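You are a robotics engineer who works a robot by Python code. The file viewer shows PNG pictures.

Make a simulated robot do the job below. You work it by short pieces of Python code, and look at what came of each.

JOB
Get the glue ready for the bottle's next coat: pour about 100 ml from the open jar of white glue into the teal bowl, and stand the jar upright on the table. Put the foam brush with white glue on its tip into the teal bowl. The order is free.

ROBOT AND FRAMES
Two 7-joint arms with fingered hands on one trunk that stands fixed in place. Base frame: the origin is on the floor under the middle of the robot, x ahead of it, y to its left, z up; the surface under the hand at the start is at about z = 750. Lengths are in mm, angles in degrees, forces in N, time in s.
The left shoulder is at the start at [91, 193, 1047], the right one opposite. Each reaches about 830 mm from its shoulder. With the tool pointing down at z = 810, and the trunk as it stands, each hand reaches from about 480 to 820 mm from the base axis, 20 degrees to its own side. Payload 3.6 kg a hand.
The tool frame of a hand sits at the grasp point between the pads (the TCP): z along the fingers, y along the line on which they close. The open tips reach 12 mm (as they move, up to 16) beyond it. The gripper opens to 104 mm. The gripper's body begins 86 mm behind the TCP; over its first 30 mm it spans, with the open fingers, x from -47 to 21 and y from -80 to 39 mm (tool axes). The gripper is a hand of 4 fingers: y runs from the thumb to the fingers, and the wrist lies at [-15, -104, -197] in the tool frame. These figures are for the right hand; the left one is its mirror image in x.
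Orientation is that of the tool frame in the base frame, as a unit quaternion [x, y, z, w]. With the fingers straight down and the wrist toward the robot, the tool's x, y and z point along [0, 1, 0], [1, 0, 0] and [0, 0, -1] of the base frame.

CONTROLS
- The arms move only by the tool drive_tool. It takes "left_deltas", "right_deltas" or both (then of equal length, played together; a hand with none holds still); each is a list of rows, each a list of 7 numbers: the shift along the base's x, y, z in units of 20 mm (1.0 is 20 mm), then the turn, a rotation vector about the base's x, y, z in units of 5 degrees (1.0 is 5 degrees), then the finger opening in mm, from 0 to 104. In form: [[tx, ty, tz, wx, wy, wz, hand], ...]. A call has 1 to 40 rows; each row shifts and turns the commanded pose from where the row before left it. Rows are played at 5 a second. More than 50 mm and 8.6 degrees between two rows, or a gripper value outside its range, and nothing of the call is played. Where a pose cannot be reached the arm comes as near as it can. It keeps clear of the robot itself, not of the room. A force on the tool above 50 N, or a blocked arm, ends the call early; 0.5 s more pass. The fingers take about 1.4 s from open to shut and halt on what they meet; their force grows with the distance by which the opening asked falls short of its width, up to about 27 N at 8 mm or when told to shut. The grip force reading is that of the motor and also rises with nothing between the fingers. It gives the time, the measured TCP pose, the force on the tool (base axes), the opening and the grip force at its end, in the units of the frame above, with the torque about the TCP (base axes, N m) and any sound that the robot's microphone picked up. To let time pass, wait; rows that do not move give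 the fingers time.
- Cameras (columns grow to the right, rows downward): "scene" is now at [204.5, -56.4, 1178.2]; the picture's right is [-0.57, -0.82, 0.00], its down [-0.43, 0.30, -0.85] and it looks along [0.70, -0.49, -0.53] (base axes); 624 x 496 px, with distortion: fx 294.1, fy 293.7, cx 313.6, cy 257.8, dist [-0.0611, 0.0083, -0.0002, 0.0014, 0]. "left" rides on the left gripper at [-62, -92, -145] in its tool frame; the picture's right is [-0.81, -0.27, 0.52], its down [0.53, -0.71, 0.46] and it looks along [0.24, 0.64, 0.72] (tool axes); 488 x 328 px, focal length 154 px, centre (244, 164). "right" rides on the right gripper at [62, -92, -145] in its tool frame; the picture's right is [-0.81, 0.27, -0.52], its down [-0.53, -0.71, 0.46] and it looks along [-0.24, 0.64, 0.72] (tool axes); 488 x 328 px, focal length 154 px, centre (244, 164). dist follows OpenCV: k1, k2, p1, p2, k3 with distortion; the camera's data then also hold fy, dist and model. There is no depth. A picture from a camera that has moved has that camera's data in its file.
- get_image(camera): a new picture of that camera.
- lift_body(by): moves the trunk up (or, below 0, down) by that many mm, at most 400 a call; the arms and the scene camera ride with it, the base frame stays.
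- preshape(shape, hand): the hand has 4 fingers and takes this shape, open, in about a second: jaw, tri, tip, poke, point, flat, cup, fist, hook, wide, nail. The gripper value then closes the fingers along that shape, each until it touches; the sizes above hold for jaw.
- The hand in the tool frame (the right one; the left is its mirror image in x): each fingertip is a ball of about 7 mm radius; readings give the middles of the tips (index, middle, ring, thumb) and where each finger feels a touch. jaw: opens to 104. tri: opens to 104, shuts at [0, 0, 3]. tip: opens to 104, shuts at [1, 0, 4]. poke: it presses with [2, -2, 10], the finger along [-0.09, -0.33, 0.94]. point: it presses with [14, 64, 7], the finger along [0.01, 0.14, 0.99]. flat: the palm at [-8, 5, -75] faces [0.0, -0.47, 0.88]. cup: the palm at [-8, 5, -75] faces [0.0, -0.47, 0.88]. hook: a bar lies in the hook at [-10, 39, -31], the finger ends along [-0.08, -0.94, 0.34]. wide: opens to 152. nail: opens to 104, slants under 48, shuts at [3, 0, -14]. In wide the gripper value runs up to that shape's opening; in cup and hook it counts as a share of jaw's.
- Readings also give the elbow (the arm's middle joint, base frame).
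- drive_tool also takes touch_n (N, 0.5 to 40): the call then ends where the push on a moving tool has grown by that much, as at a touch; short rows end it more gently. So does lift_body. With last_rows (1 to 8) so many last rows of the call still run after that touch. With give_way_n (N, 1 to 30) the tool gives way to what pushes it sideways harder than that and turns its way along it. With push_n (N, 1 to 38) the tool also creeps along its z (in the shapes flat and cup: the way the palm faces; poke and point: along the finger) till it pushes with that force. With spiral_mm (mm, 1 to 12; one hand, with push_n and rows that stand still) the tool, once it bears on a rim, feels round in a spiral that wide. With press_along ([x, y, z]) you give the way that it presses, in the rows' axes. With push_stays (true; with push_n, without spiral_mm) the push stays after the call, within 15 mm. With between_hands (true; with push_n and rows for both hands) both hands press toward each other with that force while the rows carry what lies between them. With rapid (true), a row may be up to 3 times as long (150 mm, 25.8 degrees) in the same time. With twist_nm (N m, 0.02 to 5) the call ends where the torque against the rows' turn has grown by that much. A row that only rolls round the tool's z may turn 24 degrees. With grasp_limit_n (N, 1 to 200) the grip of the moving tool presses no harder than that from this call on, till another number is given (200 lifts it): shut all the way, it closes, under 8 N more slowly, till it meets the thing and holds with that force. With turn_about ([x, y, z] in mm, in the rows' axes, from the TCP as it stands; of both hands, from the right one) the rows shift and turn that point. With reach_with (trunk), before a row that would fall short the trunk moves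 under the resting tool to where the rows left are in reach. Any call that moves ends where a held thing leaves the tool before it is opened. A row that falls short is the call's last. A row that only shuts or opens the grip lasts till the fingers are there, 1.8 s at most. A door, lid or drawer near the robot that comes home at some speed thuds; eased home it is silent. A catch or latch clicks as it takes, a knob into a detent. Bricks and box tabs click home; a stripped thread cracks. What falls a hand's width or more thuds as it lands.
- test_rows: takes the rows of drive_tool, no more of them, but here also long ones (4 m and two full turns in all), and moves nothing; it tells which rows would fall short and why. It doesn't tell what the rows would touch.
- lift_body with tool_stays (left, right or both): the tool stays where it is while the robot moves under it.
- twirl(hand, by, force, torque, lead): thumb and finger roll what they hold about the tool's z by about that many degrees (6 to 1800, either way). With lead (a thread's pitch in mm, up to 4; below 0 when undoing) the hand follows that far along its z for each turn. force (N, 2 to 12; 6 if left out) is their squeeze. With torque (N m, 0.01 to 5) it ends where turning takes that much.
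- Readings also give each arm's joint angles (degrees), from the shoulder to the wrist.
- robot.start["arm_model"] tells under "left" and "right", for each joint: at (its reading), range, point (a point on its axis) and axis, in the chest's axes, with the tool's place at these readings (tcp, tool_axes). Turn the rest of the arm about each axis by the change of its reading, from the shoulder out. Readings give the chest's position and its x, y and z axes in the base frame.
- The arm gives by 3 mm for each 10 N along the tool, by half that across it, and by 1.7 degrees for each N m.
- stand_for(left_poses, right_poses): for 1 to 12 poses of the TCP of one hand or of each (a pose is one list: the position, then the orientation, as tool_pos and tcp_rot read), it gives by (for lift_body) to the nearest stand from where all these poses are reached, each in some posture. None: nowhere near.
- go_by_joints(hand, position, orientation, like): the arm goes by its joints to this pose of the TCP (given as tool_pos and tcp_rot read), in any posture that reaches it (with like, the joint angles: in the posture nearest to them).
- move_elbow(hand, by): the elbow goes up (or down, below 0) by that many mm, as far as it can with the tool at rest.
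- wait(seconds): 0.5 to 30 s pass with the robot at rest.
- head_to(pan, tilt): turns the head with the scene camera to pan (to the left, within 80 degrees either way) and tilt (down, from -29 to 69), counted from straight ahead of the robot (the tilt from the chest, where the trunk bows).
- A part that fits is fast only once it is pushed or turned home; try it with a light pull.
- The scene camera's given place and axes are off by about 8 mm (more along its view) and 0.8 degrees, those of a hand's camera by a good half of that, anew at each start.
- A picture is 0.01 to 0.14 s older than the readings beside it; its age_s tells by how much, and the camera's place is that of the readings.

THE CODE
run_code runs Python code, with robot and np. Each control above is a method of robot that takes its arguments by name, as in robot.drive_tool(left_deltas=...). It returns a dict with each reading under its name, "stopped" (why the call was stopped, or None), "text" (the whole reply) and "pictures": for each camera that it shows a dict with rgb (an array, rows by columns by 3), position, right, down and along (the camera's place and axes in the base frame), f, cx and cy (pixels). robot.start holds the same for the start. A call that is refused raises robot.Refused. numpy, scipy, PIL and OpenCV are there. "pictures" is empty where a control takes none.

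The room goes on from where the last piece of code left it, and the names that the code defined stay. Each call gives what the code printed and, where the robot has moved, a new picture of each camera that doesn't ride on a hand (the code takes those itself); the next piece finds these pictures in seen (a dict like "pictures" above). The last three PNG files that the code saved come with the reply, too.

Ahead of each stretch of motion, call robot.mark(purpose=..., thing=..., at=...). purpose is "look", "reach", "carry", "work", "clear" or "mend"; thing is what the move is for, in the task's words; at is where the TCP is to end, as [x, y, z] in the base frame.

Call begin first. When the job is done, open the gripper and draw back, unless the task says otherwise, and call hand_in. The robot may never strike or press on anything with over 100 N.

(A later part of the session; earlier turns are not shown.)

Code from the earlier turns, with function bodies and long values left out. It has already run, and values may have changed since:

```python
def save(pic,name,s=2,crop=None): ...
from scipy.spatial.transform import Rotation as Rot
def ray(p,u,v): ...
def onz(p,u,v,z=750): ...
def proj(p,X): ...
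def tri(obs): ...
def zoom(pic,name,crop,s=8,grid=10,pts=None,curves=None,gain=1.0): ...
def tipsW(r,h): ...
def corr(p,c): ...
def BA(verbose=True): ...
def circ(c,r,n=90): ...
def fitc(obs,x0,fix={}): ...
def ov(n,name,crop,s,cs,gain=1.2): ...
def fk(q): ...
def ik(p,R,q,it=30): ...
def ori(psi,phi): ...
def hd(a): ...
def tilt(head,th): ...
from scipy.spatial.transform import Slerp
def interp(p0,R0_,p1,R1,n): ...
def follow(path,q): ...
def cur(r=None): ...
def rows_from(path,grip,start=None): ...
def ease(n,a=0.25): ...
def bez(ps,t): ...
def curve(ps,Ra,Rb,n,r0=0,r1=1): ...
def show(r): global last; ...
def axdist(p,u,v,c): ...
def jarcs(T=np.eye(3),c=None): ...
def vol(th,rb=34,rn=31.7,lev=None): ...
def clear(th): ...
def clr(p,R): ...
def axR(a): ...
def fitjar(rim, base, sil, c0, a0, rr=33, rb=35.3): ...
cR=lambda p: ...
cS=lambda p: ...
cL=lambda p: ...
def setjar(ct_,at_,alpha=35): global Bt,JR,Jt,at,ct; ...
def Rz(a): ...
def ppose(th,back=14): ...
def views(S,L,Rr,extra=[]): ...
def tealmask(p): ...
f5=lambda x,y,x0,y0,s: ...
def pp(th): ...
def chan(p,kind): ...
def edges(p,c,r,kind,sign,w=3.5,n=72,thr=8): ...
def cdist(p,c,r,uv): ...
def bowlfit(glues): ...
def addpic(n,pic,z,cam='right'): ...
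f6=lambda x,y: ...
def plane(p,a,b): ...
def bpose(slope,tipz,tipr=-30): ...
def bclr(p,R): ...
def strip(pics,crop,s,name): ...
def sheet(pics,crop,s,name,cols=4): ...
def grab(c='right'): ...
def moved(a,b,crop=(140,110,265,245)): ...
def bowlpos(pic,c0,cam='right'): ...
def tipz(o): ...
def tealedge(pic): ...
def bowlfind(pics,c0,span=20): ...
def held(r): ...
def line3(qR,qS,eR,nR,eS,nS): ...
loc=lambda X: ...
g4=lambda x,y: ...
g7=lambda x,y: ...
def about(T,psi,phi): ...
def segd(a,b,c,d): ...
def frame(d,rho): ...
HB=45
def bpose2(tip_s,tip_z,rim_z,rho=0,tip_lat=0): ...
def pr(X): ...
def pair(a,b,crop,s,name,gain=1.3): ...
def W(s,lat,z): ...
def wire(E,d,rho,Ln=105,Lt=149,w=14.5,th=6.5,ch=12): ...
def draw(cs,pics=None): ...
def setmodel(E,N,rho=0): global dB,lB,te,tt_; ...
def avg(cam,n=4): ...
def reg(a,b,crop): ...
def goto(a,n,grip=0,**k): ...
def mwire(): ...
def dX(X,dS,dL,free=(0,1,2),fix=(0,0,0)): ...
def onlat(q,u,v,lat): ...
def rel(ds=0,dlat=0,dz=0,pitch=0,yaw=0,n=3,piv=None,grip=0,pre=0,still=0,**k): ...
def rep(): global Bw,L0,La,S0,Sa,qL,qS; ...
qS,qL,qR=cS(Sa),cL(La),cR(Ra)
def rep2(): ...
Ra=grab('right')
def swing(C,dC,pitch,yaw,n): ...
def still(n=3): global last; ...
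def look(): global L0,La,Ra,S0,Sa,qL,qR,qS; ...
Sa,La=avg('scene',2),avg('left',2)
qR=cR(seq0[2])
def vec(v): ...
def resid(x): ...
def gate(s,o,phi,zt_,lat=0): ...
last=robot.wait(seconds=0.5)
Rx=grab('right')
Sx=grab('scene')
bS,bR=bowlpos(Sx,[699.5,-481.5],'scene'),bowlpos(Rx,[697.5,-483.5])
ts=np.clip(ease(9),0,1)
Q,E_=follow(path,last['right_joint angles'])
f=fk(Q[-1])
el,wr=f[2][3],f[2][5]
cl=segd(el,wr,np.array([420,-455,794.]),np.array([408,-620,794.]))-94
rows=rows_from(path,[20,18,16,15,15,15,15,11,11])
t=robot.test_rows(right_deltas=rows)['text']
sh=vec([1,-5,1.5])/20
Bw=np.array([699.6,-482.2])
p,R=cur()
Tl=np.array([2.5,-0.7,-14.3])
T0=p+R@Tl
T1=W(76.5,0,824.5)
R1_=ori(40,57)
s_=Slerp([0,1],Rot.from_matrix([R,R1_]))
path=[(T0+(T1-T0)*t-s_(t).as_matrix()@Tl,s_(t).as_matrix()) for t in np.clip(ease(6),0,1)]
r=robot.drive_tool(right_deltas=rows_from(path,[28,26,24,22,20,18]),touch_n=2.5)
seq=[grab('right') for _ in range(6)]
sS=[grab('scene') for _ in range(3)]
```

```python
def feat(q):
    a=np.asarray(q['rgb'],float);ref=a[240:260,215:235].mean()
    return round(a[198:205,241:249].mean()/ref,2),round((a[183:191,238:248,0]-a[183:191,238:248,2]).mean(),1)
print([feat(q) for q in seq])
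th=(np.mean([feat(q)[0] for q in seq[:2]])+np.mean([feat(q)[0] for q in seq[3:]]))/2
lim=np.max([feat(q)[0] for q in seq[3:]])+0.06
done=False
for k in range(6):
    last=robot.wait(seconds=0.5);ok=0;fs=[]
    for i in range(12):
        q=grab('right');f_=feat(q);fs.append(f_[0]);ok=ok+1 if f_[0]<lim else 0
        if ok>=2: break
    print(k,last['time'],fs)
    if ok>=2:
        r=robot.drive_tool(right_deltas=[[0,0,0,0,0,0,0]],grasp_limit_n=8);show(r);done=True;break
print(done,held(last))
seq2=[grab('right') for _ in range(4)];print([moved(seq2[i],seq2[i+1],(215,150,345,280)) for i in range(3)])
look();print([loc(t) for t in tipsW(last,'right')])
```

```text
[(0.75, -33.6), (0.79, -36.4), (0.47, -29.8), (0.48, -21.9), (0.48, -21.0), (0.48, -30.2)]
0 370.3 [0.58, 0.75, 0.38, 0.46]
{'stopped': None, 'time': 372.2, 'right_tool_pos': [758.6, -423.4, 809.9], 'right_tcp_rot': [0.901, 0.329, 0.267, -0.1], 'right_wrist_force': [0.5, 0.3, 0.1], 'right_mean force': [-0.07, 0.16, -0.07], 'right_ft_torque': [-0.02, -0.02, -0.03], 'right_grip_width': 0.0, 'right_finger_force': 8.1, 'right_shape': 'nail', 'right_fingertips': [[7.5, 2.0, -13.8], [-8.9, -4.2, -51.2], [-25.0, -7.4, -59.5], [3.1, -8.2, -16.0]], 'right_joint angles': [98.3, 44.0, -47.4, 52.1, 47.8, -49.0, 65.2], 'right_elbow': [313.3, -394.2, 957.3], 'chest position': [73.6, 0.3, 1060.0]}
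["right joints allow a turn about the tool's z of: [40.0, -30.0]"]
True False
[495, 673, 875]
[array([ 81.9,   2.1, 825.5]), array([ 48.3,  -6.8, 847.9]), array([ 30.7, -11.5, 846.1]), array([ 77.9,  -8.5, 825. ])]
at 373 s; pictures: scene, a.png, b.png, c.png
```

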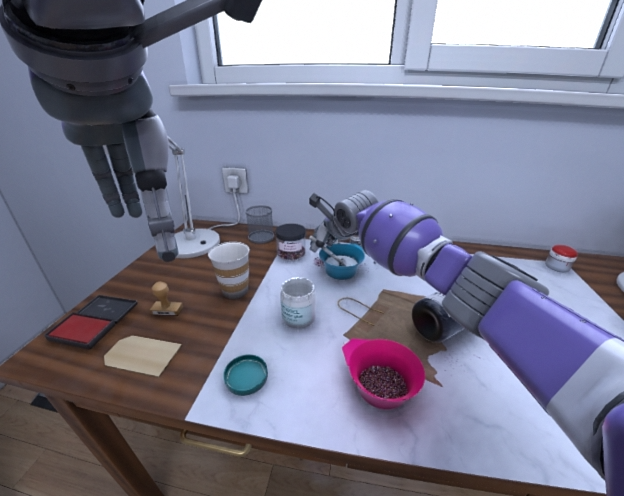

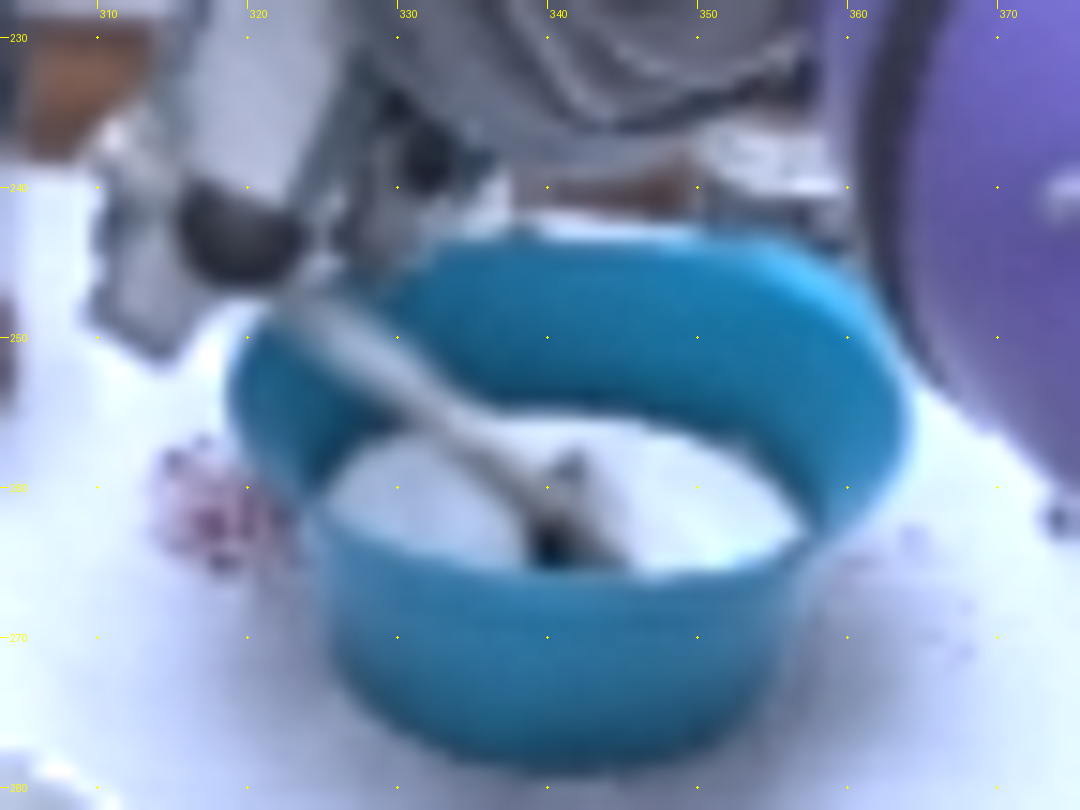

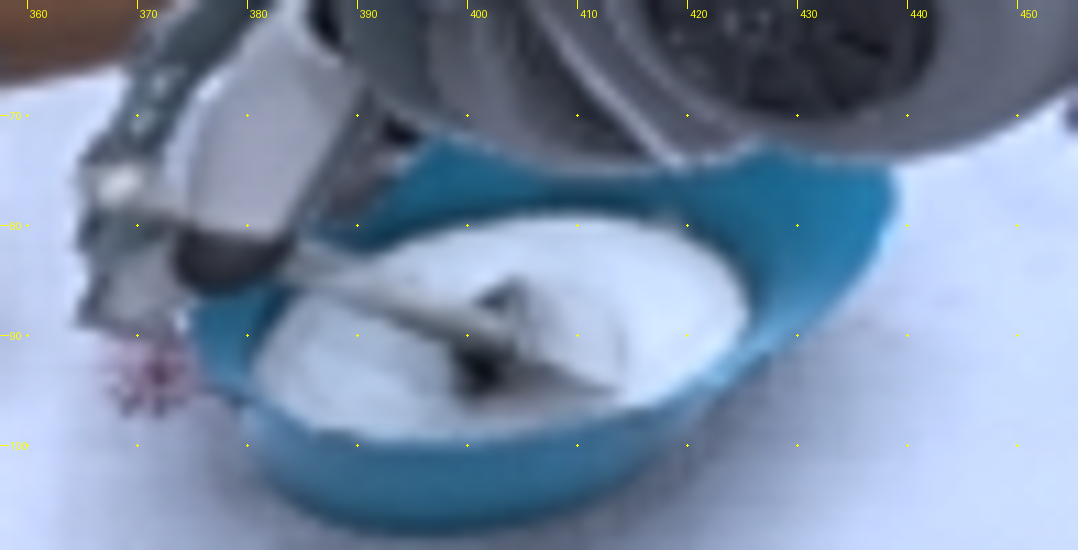

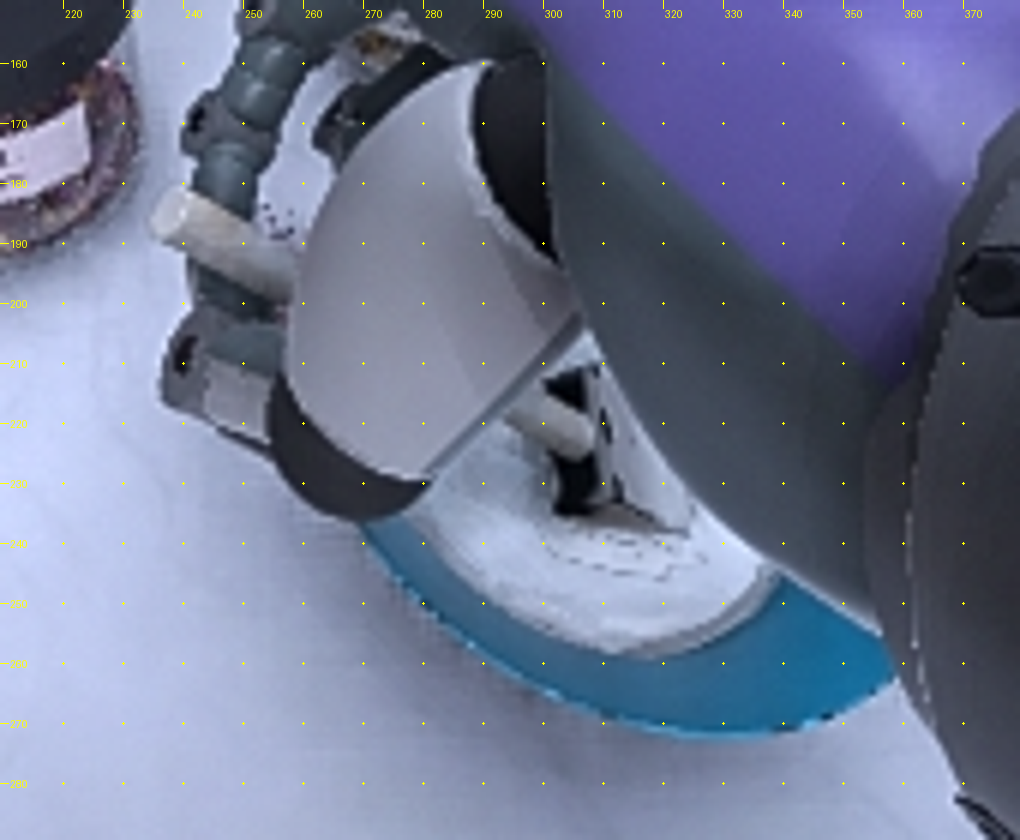

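```python
def f2(q):
    a=np.asarray(q['rgb'],float);ref=a[240:260,215:235].mean()
    return round(a[197:204,241:249].mean()/ref,2)
p,R=cur();Tl=np.array([2.8,-0.7,-14.5]);T0=p+R@Tl;T1=W(78,0,825.5)
R1_=ori(41,34.5);s_=Slerp([0,1],Rot.from_matrix([R,R1_]))
pathb=[(T0+(T1-T0)*t-s_(t).as_matrix()@Tl,s_(t).as_matrix()) for t in (0.3,0.62,0.87,1)]
rowsb=rows_from(pathb,10.5)
log=[];trapped=False
for k in range(5):
    last=robot.drive_tool(right_deltas=[[0,0,0,0,0,0,20]]*2);fs=[];ok=0
    for j in range(3):
        for i in range(14):
            q=grab('right');fs.append(feat(q)[0]);ok=ok+1 if 0.43<fs[-1]<0.53 else 0
            if ok>=2: break
        if ok>=2: break
        last=robot.wait(seconds=0.5)
    if ok<2: print(k,'not seen',fs);continue
    last=robot.drive_tool(right_deltas=[[0,0,0,0,0,0,10.5]])
    g=[grab('right') for _ in range(2)];log+=g;gs=[f2(q) for q in g];print(k,last['time'],fs,gs,last['right_grip_width'],last.get('right_touch'))
    if all(x<0.53 for x in gs): trapped=True;break
g=[grab('right') for _ in range(4)];print(trapped,[f2(q) for q in g])
sheet(log[-4:]+g,(210,150,370,290),2,'a.png',cols=4)
```

```text
rows 4 max mm 2.3 deg 7.2
0 378.3 [0.48, 0.49] [0.46, 0.47] 11.2 None
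True [0.47, 0.46, 0.46, 0.46]
at 379 s; pictures: scene, a.png
```

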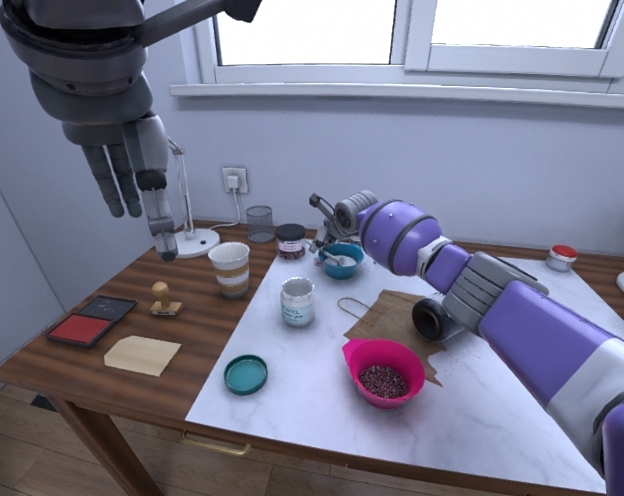

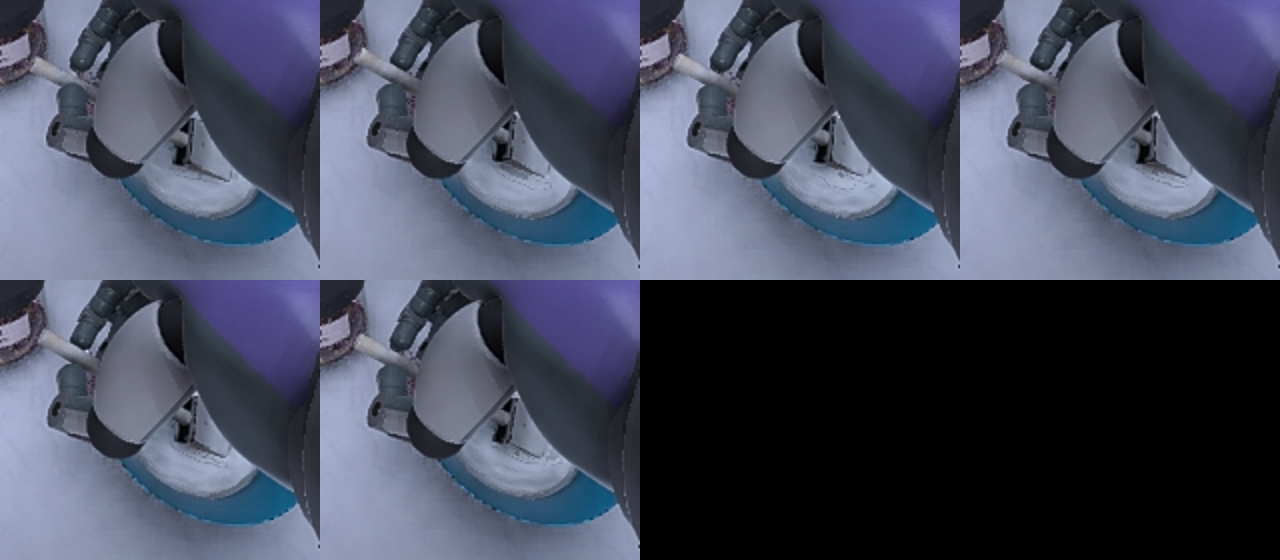

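```python
p,R=cur();T0=p+R@Tl;T1=W(77.5,0,825.3)
R1_=ori(41,41);s_=Slerp([0,1],Rot.from_matrix([R,R1_]))
pathb=[(T0+(T1-T0)*t-s_(t).as_matrix()@Tl,s_(t).as_matrix()) for t in (0.2,0.5,0.8,1)]
robot.mark(purpose='mend',thing='foam brush with white glue on its tip',at=[float(x) for x in pathb[-1][0].round()])
last=robot.drive_tool(right_deltas=rows_from(pathb,10.5),touch_n=2.5);print(last['stopped'],last.get('right_touch'))
g=[grab('right') for _ in range(3)];gs=[f2(q) for q in g];print(gs)
if all(x<0.56 for x in gs):
    r=robot.drive_tool(right_deltas=[[0,0,0,0,0,0,0]],grasp_limit_n=6);show(r);print(held(r))
look();print([loc(t) for t in tipsW(last,'right')])
```

```text
rows 4 max mm 1.6 deg 4.8
None None
[0.49, 0.49, 0.49]
{'stopped': None, 'time': 381.5, 'right_tool_pos': [761.9, -420.9, 815.1], 'right_tcp_rot': [0.852, 0.32, 0.387, -0.147], 'right_wrist_force': [-0.4, 0.2, 0.3], 'right_mean force': [-0.11, -0.01, 0.27], 'right_ft_torque': [-0.02, 0.0, 0.01], 'right_grip_width': 6.5, 'right_finger_force': 5.6, 'right_shape': 'nail', 'right_fingertips': [[4.2, 8.8, -14.0], [-8.1, -3.6, -51.1], [-25.2, -6.3, -59.5], [2.9, -11.6, -15.7]], 'right_touch': [[4.1, 3.8, -14.5], None, None, [3.1, -5.1, -16.1]], 'right_joint angles': [89.6, 47.2, -40.7, 55.6, 57.2, -34.7, 64.2], 'right_elbow': [285.9, -409.2, 932.7], 'chest position': [73.6, 0.3, 1060.0]}
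["right joints allow a turn about the tool's z of: [50.0, -10.0]"]
True
[array([ 79. ,   9. , 827.4]), array([ 43.9,  -5.7, 842.6]), array([ 26.5,  -9.5, 835.2]), array([ 78.2, -11.5, 827.6])]
at 382 s; pictures: scene, a.png, b.png, c.png
```

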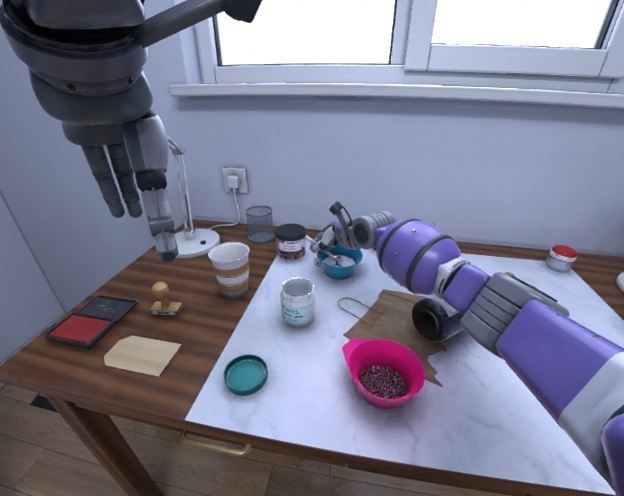

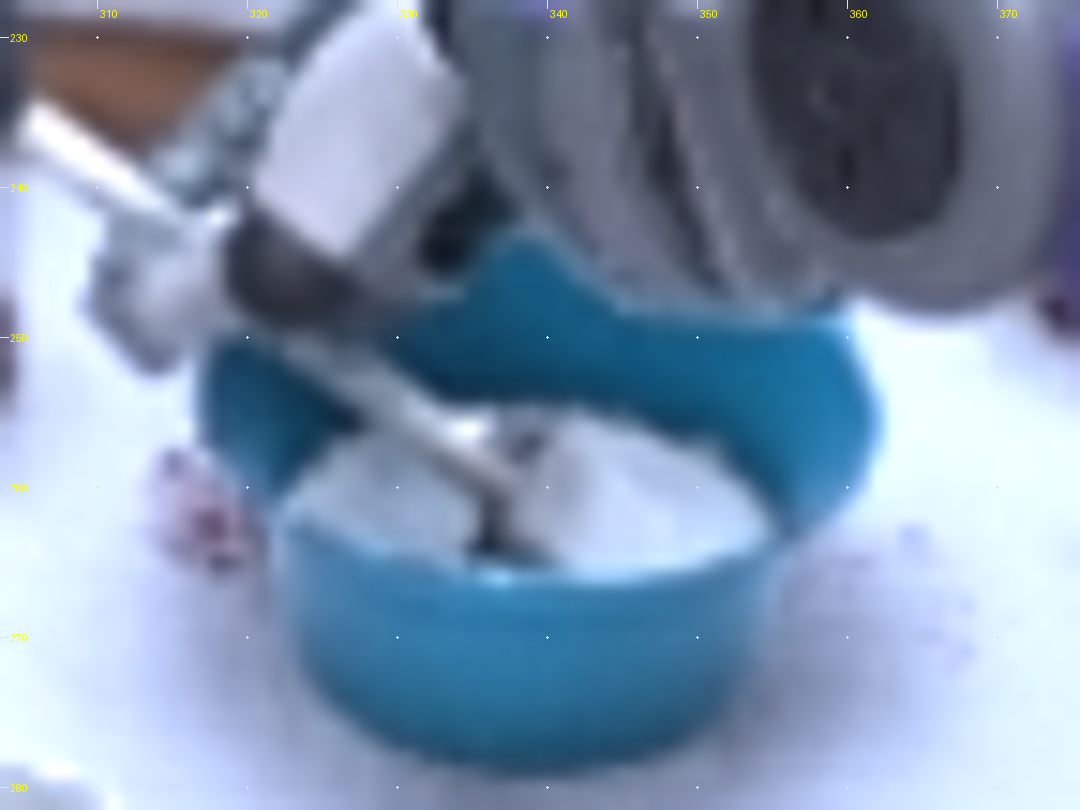

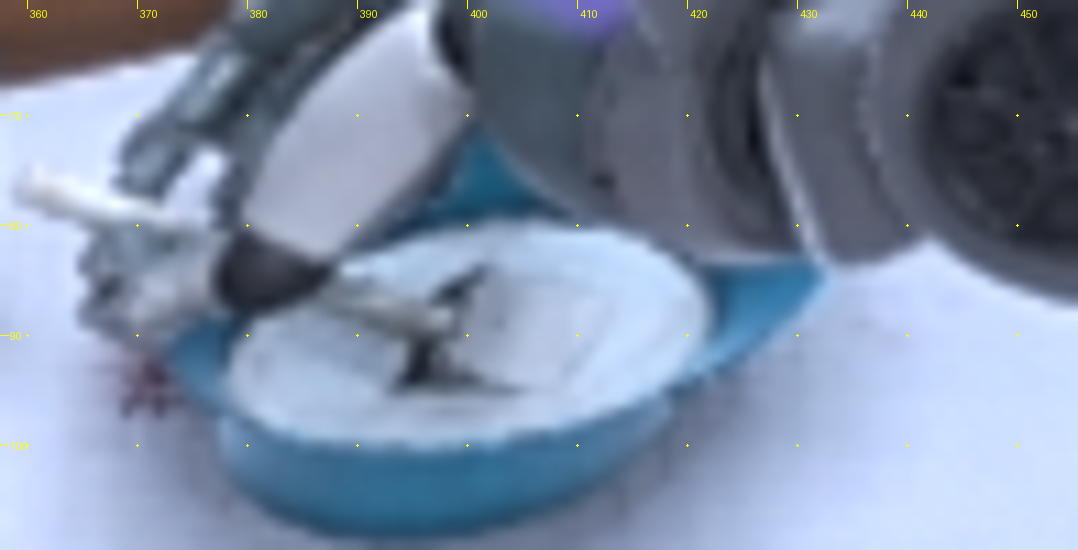

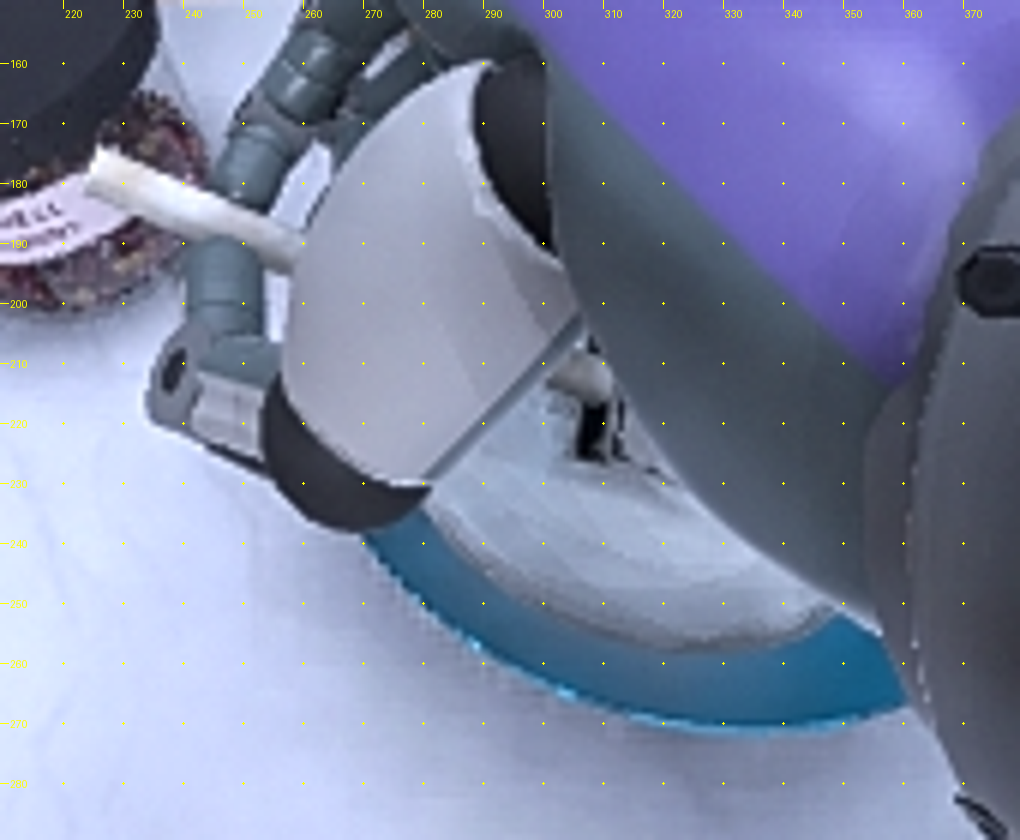

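```python
import inspect
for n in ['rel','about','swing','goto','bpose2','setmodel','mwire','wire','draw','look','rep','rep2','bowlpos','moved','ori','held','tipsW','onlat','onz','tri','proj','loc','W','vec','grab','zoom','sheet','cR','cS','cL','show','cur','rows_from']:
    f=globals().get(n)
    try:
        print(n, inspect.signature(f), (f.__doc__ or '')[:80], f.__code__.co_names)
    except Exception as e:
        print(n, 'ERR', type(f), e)
look()
print(bowlpos(Sa,[704,-477],'scene'))
print(Bw, HB, Tl)
```

```text
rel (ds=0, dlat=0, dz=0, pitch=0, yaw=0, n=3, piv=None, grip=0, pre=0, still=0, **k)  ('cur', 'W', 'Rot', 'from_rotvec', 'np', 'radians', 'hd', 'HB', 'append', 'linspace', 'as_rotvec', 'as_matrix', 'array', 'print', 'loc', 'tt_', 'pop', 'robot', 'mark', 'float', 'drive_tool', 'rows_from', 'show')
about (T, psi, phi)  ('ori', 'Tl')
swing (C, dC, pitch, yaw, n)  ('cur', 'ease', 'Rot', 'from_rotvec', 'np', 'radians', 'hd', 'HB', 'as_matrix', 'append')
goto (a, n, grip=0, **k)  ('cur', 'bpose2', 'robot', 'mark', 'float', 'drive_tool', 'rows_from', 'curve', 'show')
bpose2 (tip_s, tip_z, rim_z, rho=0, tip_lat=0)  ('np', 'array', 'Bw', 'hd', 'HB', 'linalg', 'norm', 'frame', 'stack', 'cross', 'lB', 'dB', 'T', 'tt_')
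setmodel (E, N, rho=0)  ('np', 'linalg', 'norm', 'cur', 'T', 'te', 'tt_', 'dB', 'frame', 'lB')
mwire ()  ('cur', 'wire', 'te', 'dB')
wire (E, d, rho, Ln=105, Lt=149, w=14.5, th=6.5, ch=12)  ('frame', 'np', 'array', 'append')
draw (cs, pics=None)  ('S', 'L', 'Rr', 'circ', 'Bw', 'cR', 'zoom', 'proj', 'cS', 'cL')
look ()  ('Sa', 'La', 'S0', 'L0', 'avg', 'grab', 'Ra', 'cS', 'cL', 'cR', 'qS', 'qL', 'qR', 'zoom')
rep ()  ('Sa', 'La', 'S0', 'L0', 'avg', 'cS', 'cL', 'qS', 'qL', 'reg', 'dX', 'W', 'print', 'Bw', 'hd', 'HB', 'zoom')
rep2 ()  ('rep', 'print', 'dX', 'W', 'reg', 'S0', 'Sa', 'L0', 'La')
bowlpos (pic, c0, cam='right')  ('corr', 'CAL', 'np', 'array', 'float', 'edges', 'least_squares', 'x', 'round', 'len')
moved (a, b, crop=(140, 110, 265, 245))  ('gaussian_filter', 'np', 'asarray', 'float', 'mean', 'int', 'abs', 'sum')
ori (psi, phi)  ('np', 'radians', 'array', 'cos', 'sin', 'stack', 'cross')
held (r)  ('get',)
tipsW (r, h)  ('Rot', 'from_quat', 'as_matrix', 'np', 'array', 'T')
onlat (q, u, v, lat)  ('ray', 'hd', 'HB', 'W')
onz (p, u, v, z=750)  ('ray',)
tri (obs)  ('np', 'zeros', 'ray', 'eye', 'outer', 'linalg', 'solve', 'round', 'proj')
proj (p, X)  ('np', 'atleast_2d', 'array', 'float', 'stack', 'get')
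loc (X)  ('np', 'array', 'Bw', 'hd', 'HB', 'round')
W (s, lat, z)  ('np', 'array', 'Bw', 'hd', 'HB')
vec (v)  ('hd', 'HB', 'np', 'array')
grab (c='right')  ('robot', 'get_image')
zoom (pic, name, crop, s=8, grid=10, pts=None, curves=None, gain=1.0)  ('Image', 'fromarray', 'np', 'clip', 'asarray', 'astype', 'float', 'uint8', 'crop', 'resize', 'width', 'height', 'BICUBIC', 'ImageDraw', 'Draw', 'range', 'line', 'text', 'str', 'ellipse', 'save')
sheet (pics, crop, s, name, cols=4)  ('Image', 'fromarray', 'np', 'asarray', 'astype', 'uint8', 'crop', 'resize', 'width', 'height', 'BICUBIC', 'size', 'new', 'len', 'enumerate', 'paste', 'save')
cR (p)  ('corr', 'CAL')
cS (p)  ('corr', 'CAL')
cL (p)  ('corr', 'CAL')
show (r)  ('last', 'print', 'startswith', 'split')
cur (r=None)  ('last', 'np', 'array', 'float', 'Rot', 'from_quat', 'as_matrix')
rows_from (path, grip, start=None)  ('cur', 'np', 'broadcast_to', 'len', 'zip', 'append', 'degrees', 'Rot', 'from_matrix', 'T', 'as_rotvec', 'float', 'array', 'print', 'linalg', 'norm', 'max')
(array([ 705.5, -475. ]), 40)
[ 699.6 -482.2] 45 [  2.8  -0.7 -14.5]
at 382 s; pictures: a.png, b.png, c.png
```

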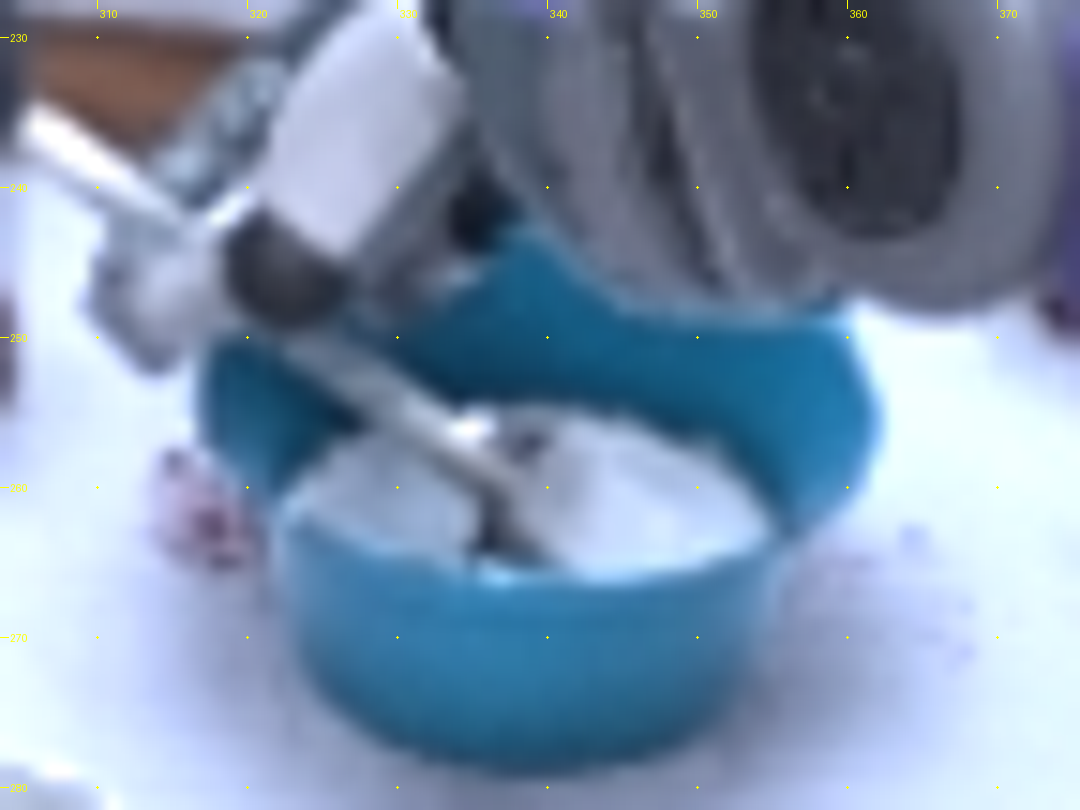

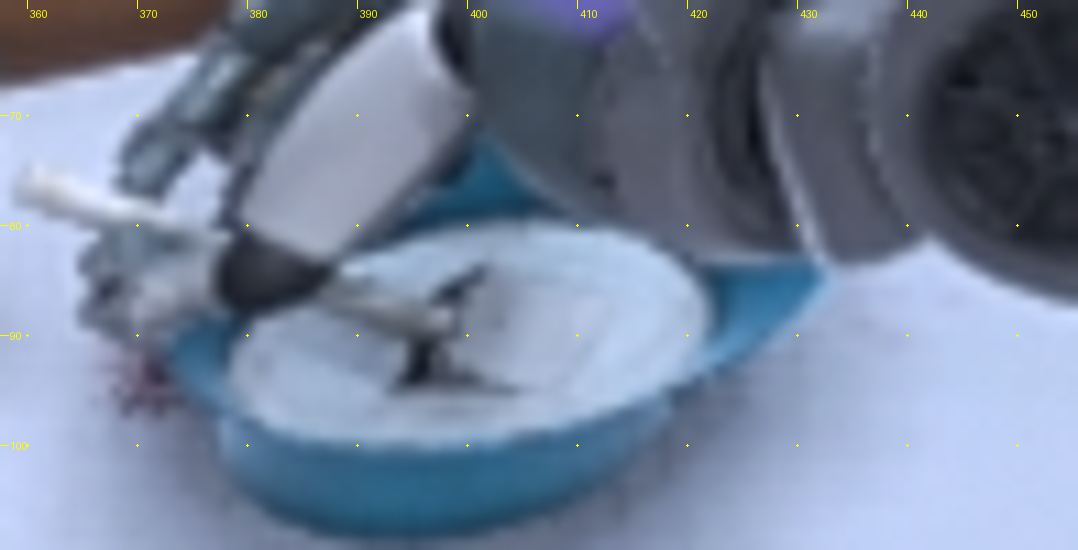

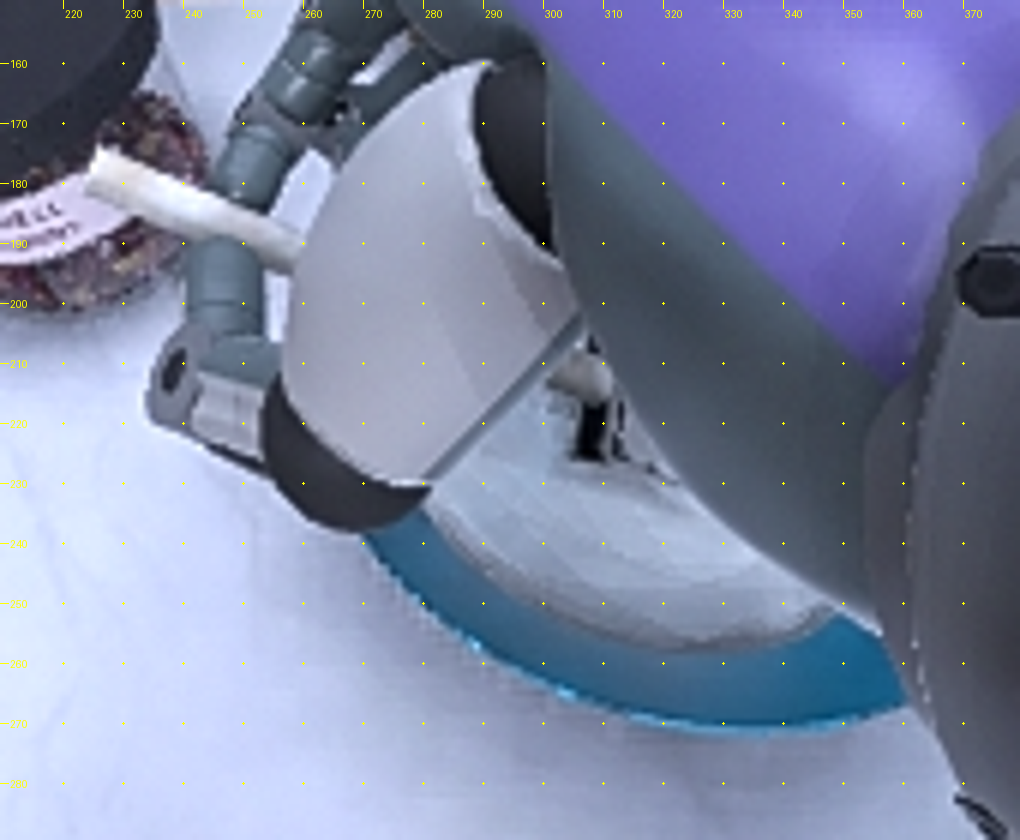

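```python
for pic,cam in ((Sa,'scene'),(La,'left'),(Ra,'right')):
    try: print(cam,bowlpos(pic,[704.5,-476],cam))
    except Exception as e: print(cam,'err',e)
Bw_old=np.array(Bw,float).copy()
Bw=np.array([704.8,-476.0])
E=tri([(qR,224.5,177.5),(qS,305.3,235.3),(qL,359.5,75.8)]); N=tri([(qR,309,213),(qS,337.5,260.3),(qL,398,88.7)])
print(E,N)
E=np.array(E[0] if isinstance(E,tuple) else E); N=np.array(N[0] if isinstance(N,tuple) else N)
print(loc(E),loc(N),np.linalg.norm(E-N))
setmodel(E,N,10)
draw(mwire(),(Sa,La,Ra))
print(last['text'])
```

```text
scene (array([ 705.7, -475.1]), 40)
left (array([ 708.4, -482.1]), 13)
right (array([ 704.2, -474.8]), 27)
(array([ 771.19123605, -413.55271203,  844.69313656]), [array([-1.2, -1.7]), array([0.1, 0.2]), array([0.3, 0.6])]) (array([ 706.53871055, -471.25446605,  784.24497142]), [array([-0.3, -0.7]), array([ 0.1, -0.5]), array([-0.1,  0.8])])
[ 91.1   2.8 844.7] [  4.6  -2.1 784.2] 105.65709696913648
time: 381.5
left_tool_pos: [496.7, -62.2, 1073.3]
left_tcp_rot: [0.707, 0.707, -0.001, 0.0]
left_wrist_force: [-1.0, 0.5, 0.0]
left_mean force: [0.17, -0.09, 0.24]
left_ft_torque: [-0.01, 0.0, 0.02]
left_grip_width: 103.6
left_finger_force: 0.1
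left_shape: jaw
left_fingertips: [[-5.5, 58.4, 3.3], [11.4, 58.8, 3.8], [28.1, 60.1, -0.2], [0.3, -58.9, 1.3]]
left_joint angles: [151.4, 11.9, -77.8, 96.0, -99.8, 100.8, -98.1]
left_elbow: [367.8, 229.4, 1189.2]
right_tool_pos: [761.9, -420.9, 815.1]
right_tcp_rot: [0.852, 0.32, 0.387, -0.147]
right_wrist_force: [-0.4, 0.2, 0.3]
right_mean force: [-0.11, -0.01, 0.27]
right_ft_torque: [-0.02, 0.0, 0.01]
right_grip_width: 6.5
right_finger_force: 5.6
right_shape: nail
right_fingertips: [[4.2, 8.8, -14.0], [-8.1, -3.6, -51.1], [-25.2, -6.3, -59.5], [2.9, -11.6, -15.7]]
right_touch: [[4.1, 3.8, -14.5], -, -, [3.1, -5.1, -16.1]]
right_joint angles: [89.6, 47.2, -40.7, 55.6, 57.2, -34.7, 64.2]
right_elbow: [285.9, -409.2, 932.7]
right joints allow a turn about the tool's z of: [50.0, -10.0]
trunk travel left (down, up): [-276.0, 261.0]
chest position: [73.6, 0.3, 1060.0]
chest axes: [[0.8149, 0.0, -0.5796], [0.0, 1.0, 0.0], [0.5796, 0.0, 0.8149]]
head pan, tilt: [-35.0, 31.9]
at 382 s; pictures: a.png, b.png, c.png
```

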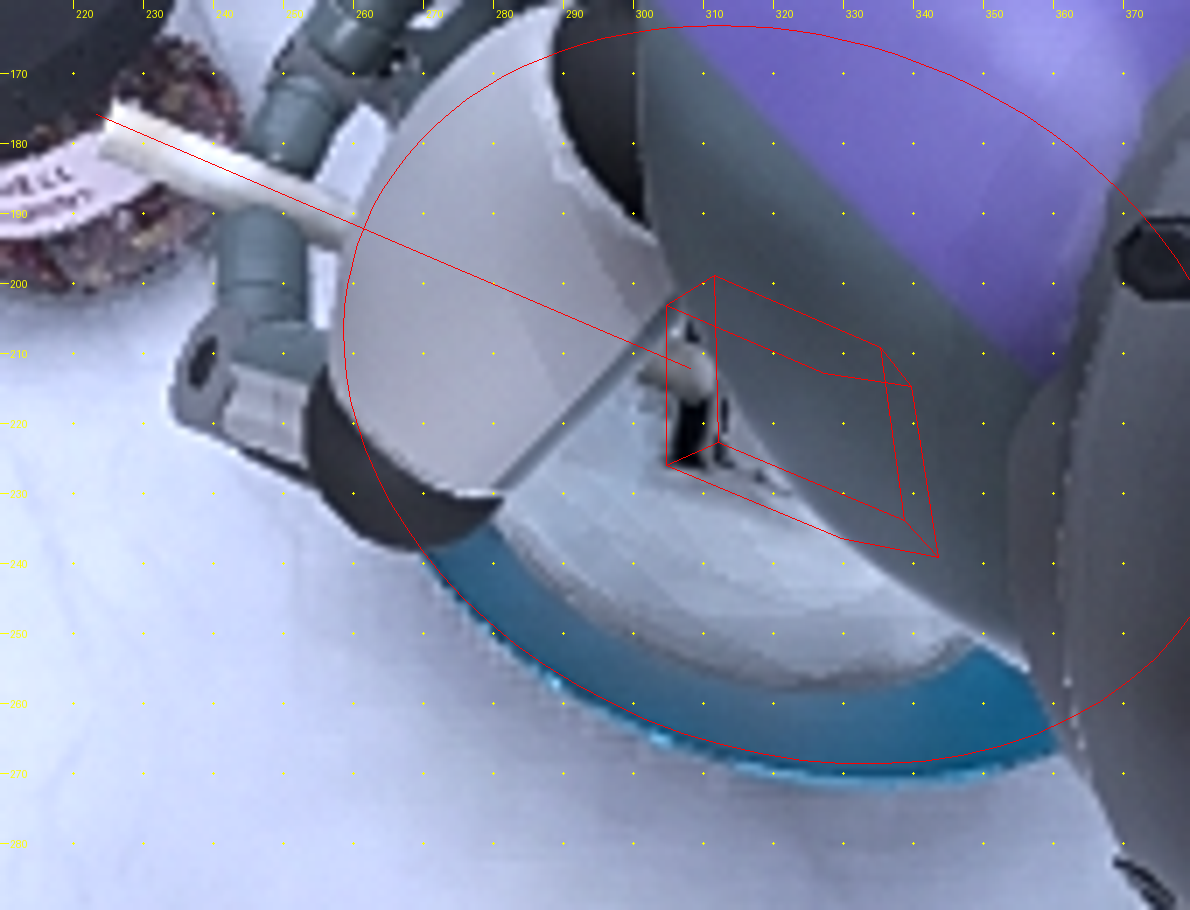

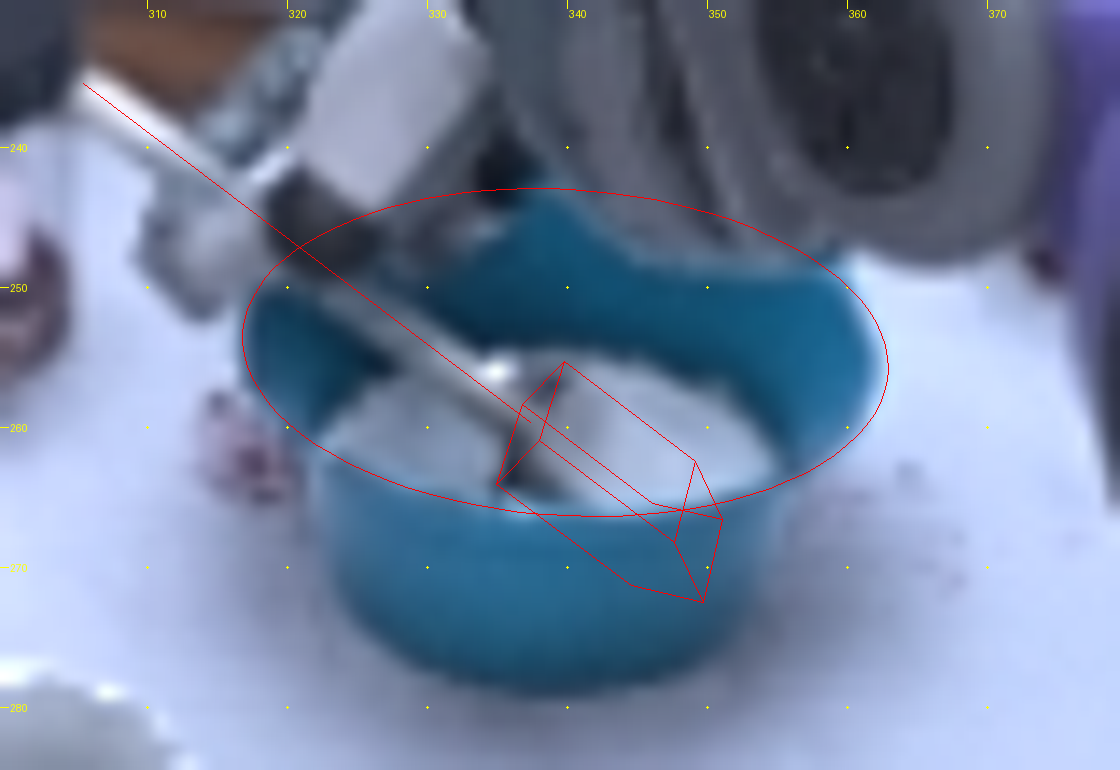

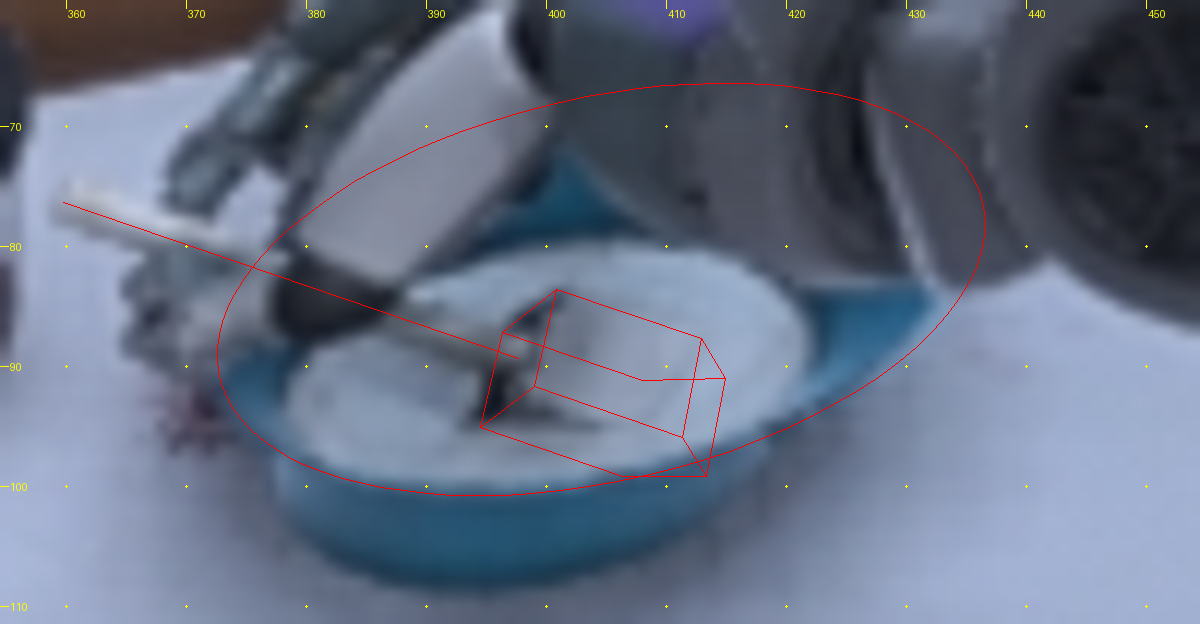

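```python
Tl=np.array([3.6,-0.7,-15.3])
p,R=cur(); P=p+R@Tl; print('pinch',loc(P),P)
d=(N-E)/np.linalg.norm(N-E); k=(P-E)@d; print('along',k,'off',np.round(P-(E+k*d),1), 'slant',np.degrees(np.arcsin(-d[2])))
def pitchpath(P0,R0,dP,pitch,n,yaw=0):
    out=[]
    ax=np.array([-np.sin(np.radians(HB)),np.cos(np.radians(HB)),0])
    for t in np.linspace(0,1,n+1)[1:]:
        Rr_=Rot.from_rotvec([0,0,np.radians(yaw*t)]).as_matrix()@Rot.from_rotvec(ax*np.radians(pitch*t)).as_matrix()@R0
        out.append((P0+vec(np.array(dP)*t)-Rr_@Tl,Rr_))
    return out
pa=pitchpath(P,R,[0,0,0],15,4)
print('z axis',pa[-1][1][:,2])
pb=pitchpath(P,pa[-1][1],[6,0,-16],27,8)
print('z axis',pb[-1][1][:,2],pb[-1][0])
r=robot.test_rows(right_deltas=rows_from(pa+pb,0)); print(r['text'])
```

```text
pinch [ 70.2   0.2 827.9] [ 754.56943628 -426.44416144  827.86969496]
along 26.83631136487655 off [-0.2  1.8 -1.5] slant 34.89794576155827
z axis [ 0.42715848  0.3599371  -0.82944615]
z axis [ 0.11799573  0.05077436 -0.99171517] [ 758.44723063 -424.35276937  796.28832736]
rows 12 max mm 2.3 deg 3.8
every row is in reach
right fingertips at the last pose, as now bent (base frame): [[766.0, -431.0, 811.0], [744.0, -432.0, 852.0], [729.0, -442.0, 857.0], [751.0, -417.0, 812.0]]
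at 382 s; pictures: scene
```

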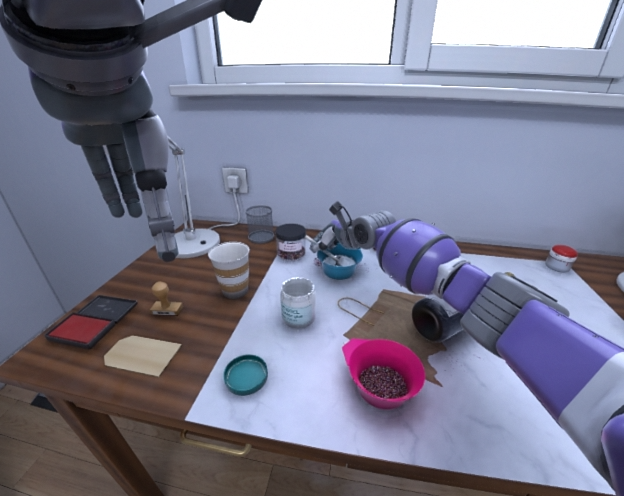

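```python
def pmove(dP,pitch,n,yaw=0,grip=0,pre=0,still=0,purpose='mend',**k):
    p,R=cur(); P=p+R@Tl
    ax=np.array([-np.sin(np.radians(HB)),np.cos(np.radians(HB)),0])
    out=[(p,R)]*pre
    for t in np.linspace(0,1,n+1)[1:]:
        t=0.5*t+0.5*(3*t*t-2*t**3)
        Rr_=Rot.from_rotvec([0,0,np.radians(yaw*t)]).as_matrix()@Rot.from_rotvec(ax*np.radians(pitch*t)).as_matrix()@R
        out.append((P+vec(np.array(dP,float)*t)-Rr_@Tl,Rr_))
    out+= [out[-1]]*still
    robot.mark(purpose=purpose,thing='foam brush with white glue on its tip',at=[float(x) for x in out[-1][0]])
    r=robot.drive_tool(right_deltas=rows_from(out,grip),**k); show(r)
    p,R=cur(); print('pinch',loc(p+R@Tl),'phi',np.round(np.degrees(np.arcsin(-R[2,2])),1))
    return r
r=pmove([-2,0,0],18,8,pre=1,grasp_limit_n=2)
look(); draw(mwire(),(Sa,La,Ra))
```

```text
rows 9 max mm 1.0 deg 2.8
{'stopped': None, 'time': 384.5, 'right_tool_pos': [757.4, -426.9, 813.8], 'right_tcp_rot': [0.901, 0.342, 0.254, -0.085], 'right_wrist_force': [0.0, 0.7, 0.5], 'right_ft_torque': [-0.01, 0.01, -0.01], 'right_grip_width': 5.9, 'right_finger_force': 2.0, 'right_shape': 'nail', 'right_fingertips': [[3.0, 10.0, -12.8], [-8.0, -3.3, -51.7], [-25.2, -6.3, -59.5], [3.4, -11.2, -15.1]], 'right_touch': [[3.9, 3.5, -14.0], None, None, [3.0, -5.2, -15.6]], 'right_joint angles': [98.2, 44.2, -47.0, 52.9, 46.4, -49.8, 63.5], 'right_elbow': [309.0, -393.9, 957.4], 'chest position': [73.7, 0.4, 1060.0]}
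["right joints allow a turn about the tool's z of: [40.0, -30.0]"]
pinch [ 67.2   1.2 828.7] phi 58.9
at 385 s; pictures: scene, a.png, b.png, c.png
```

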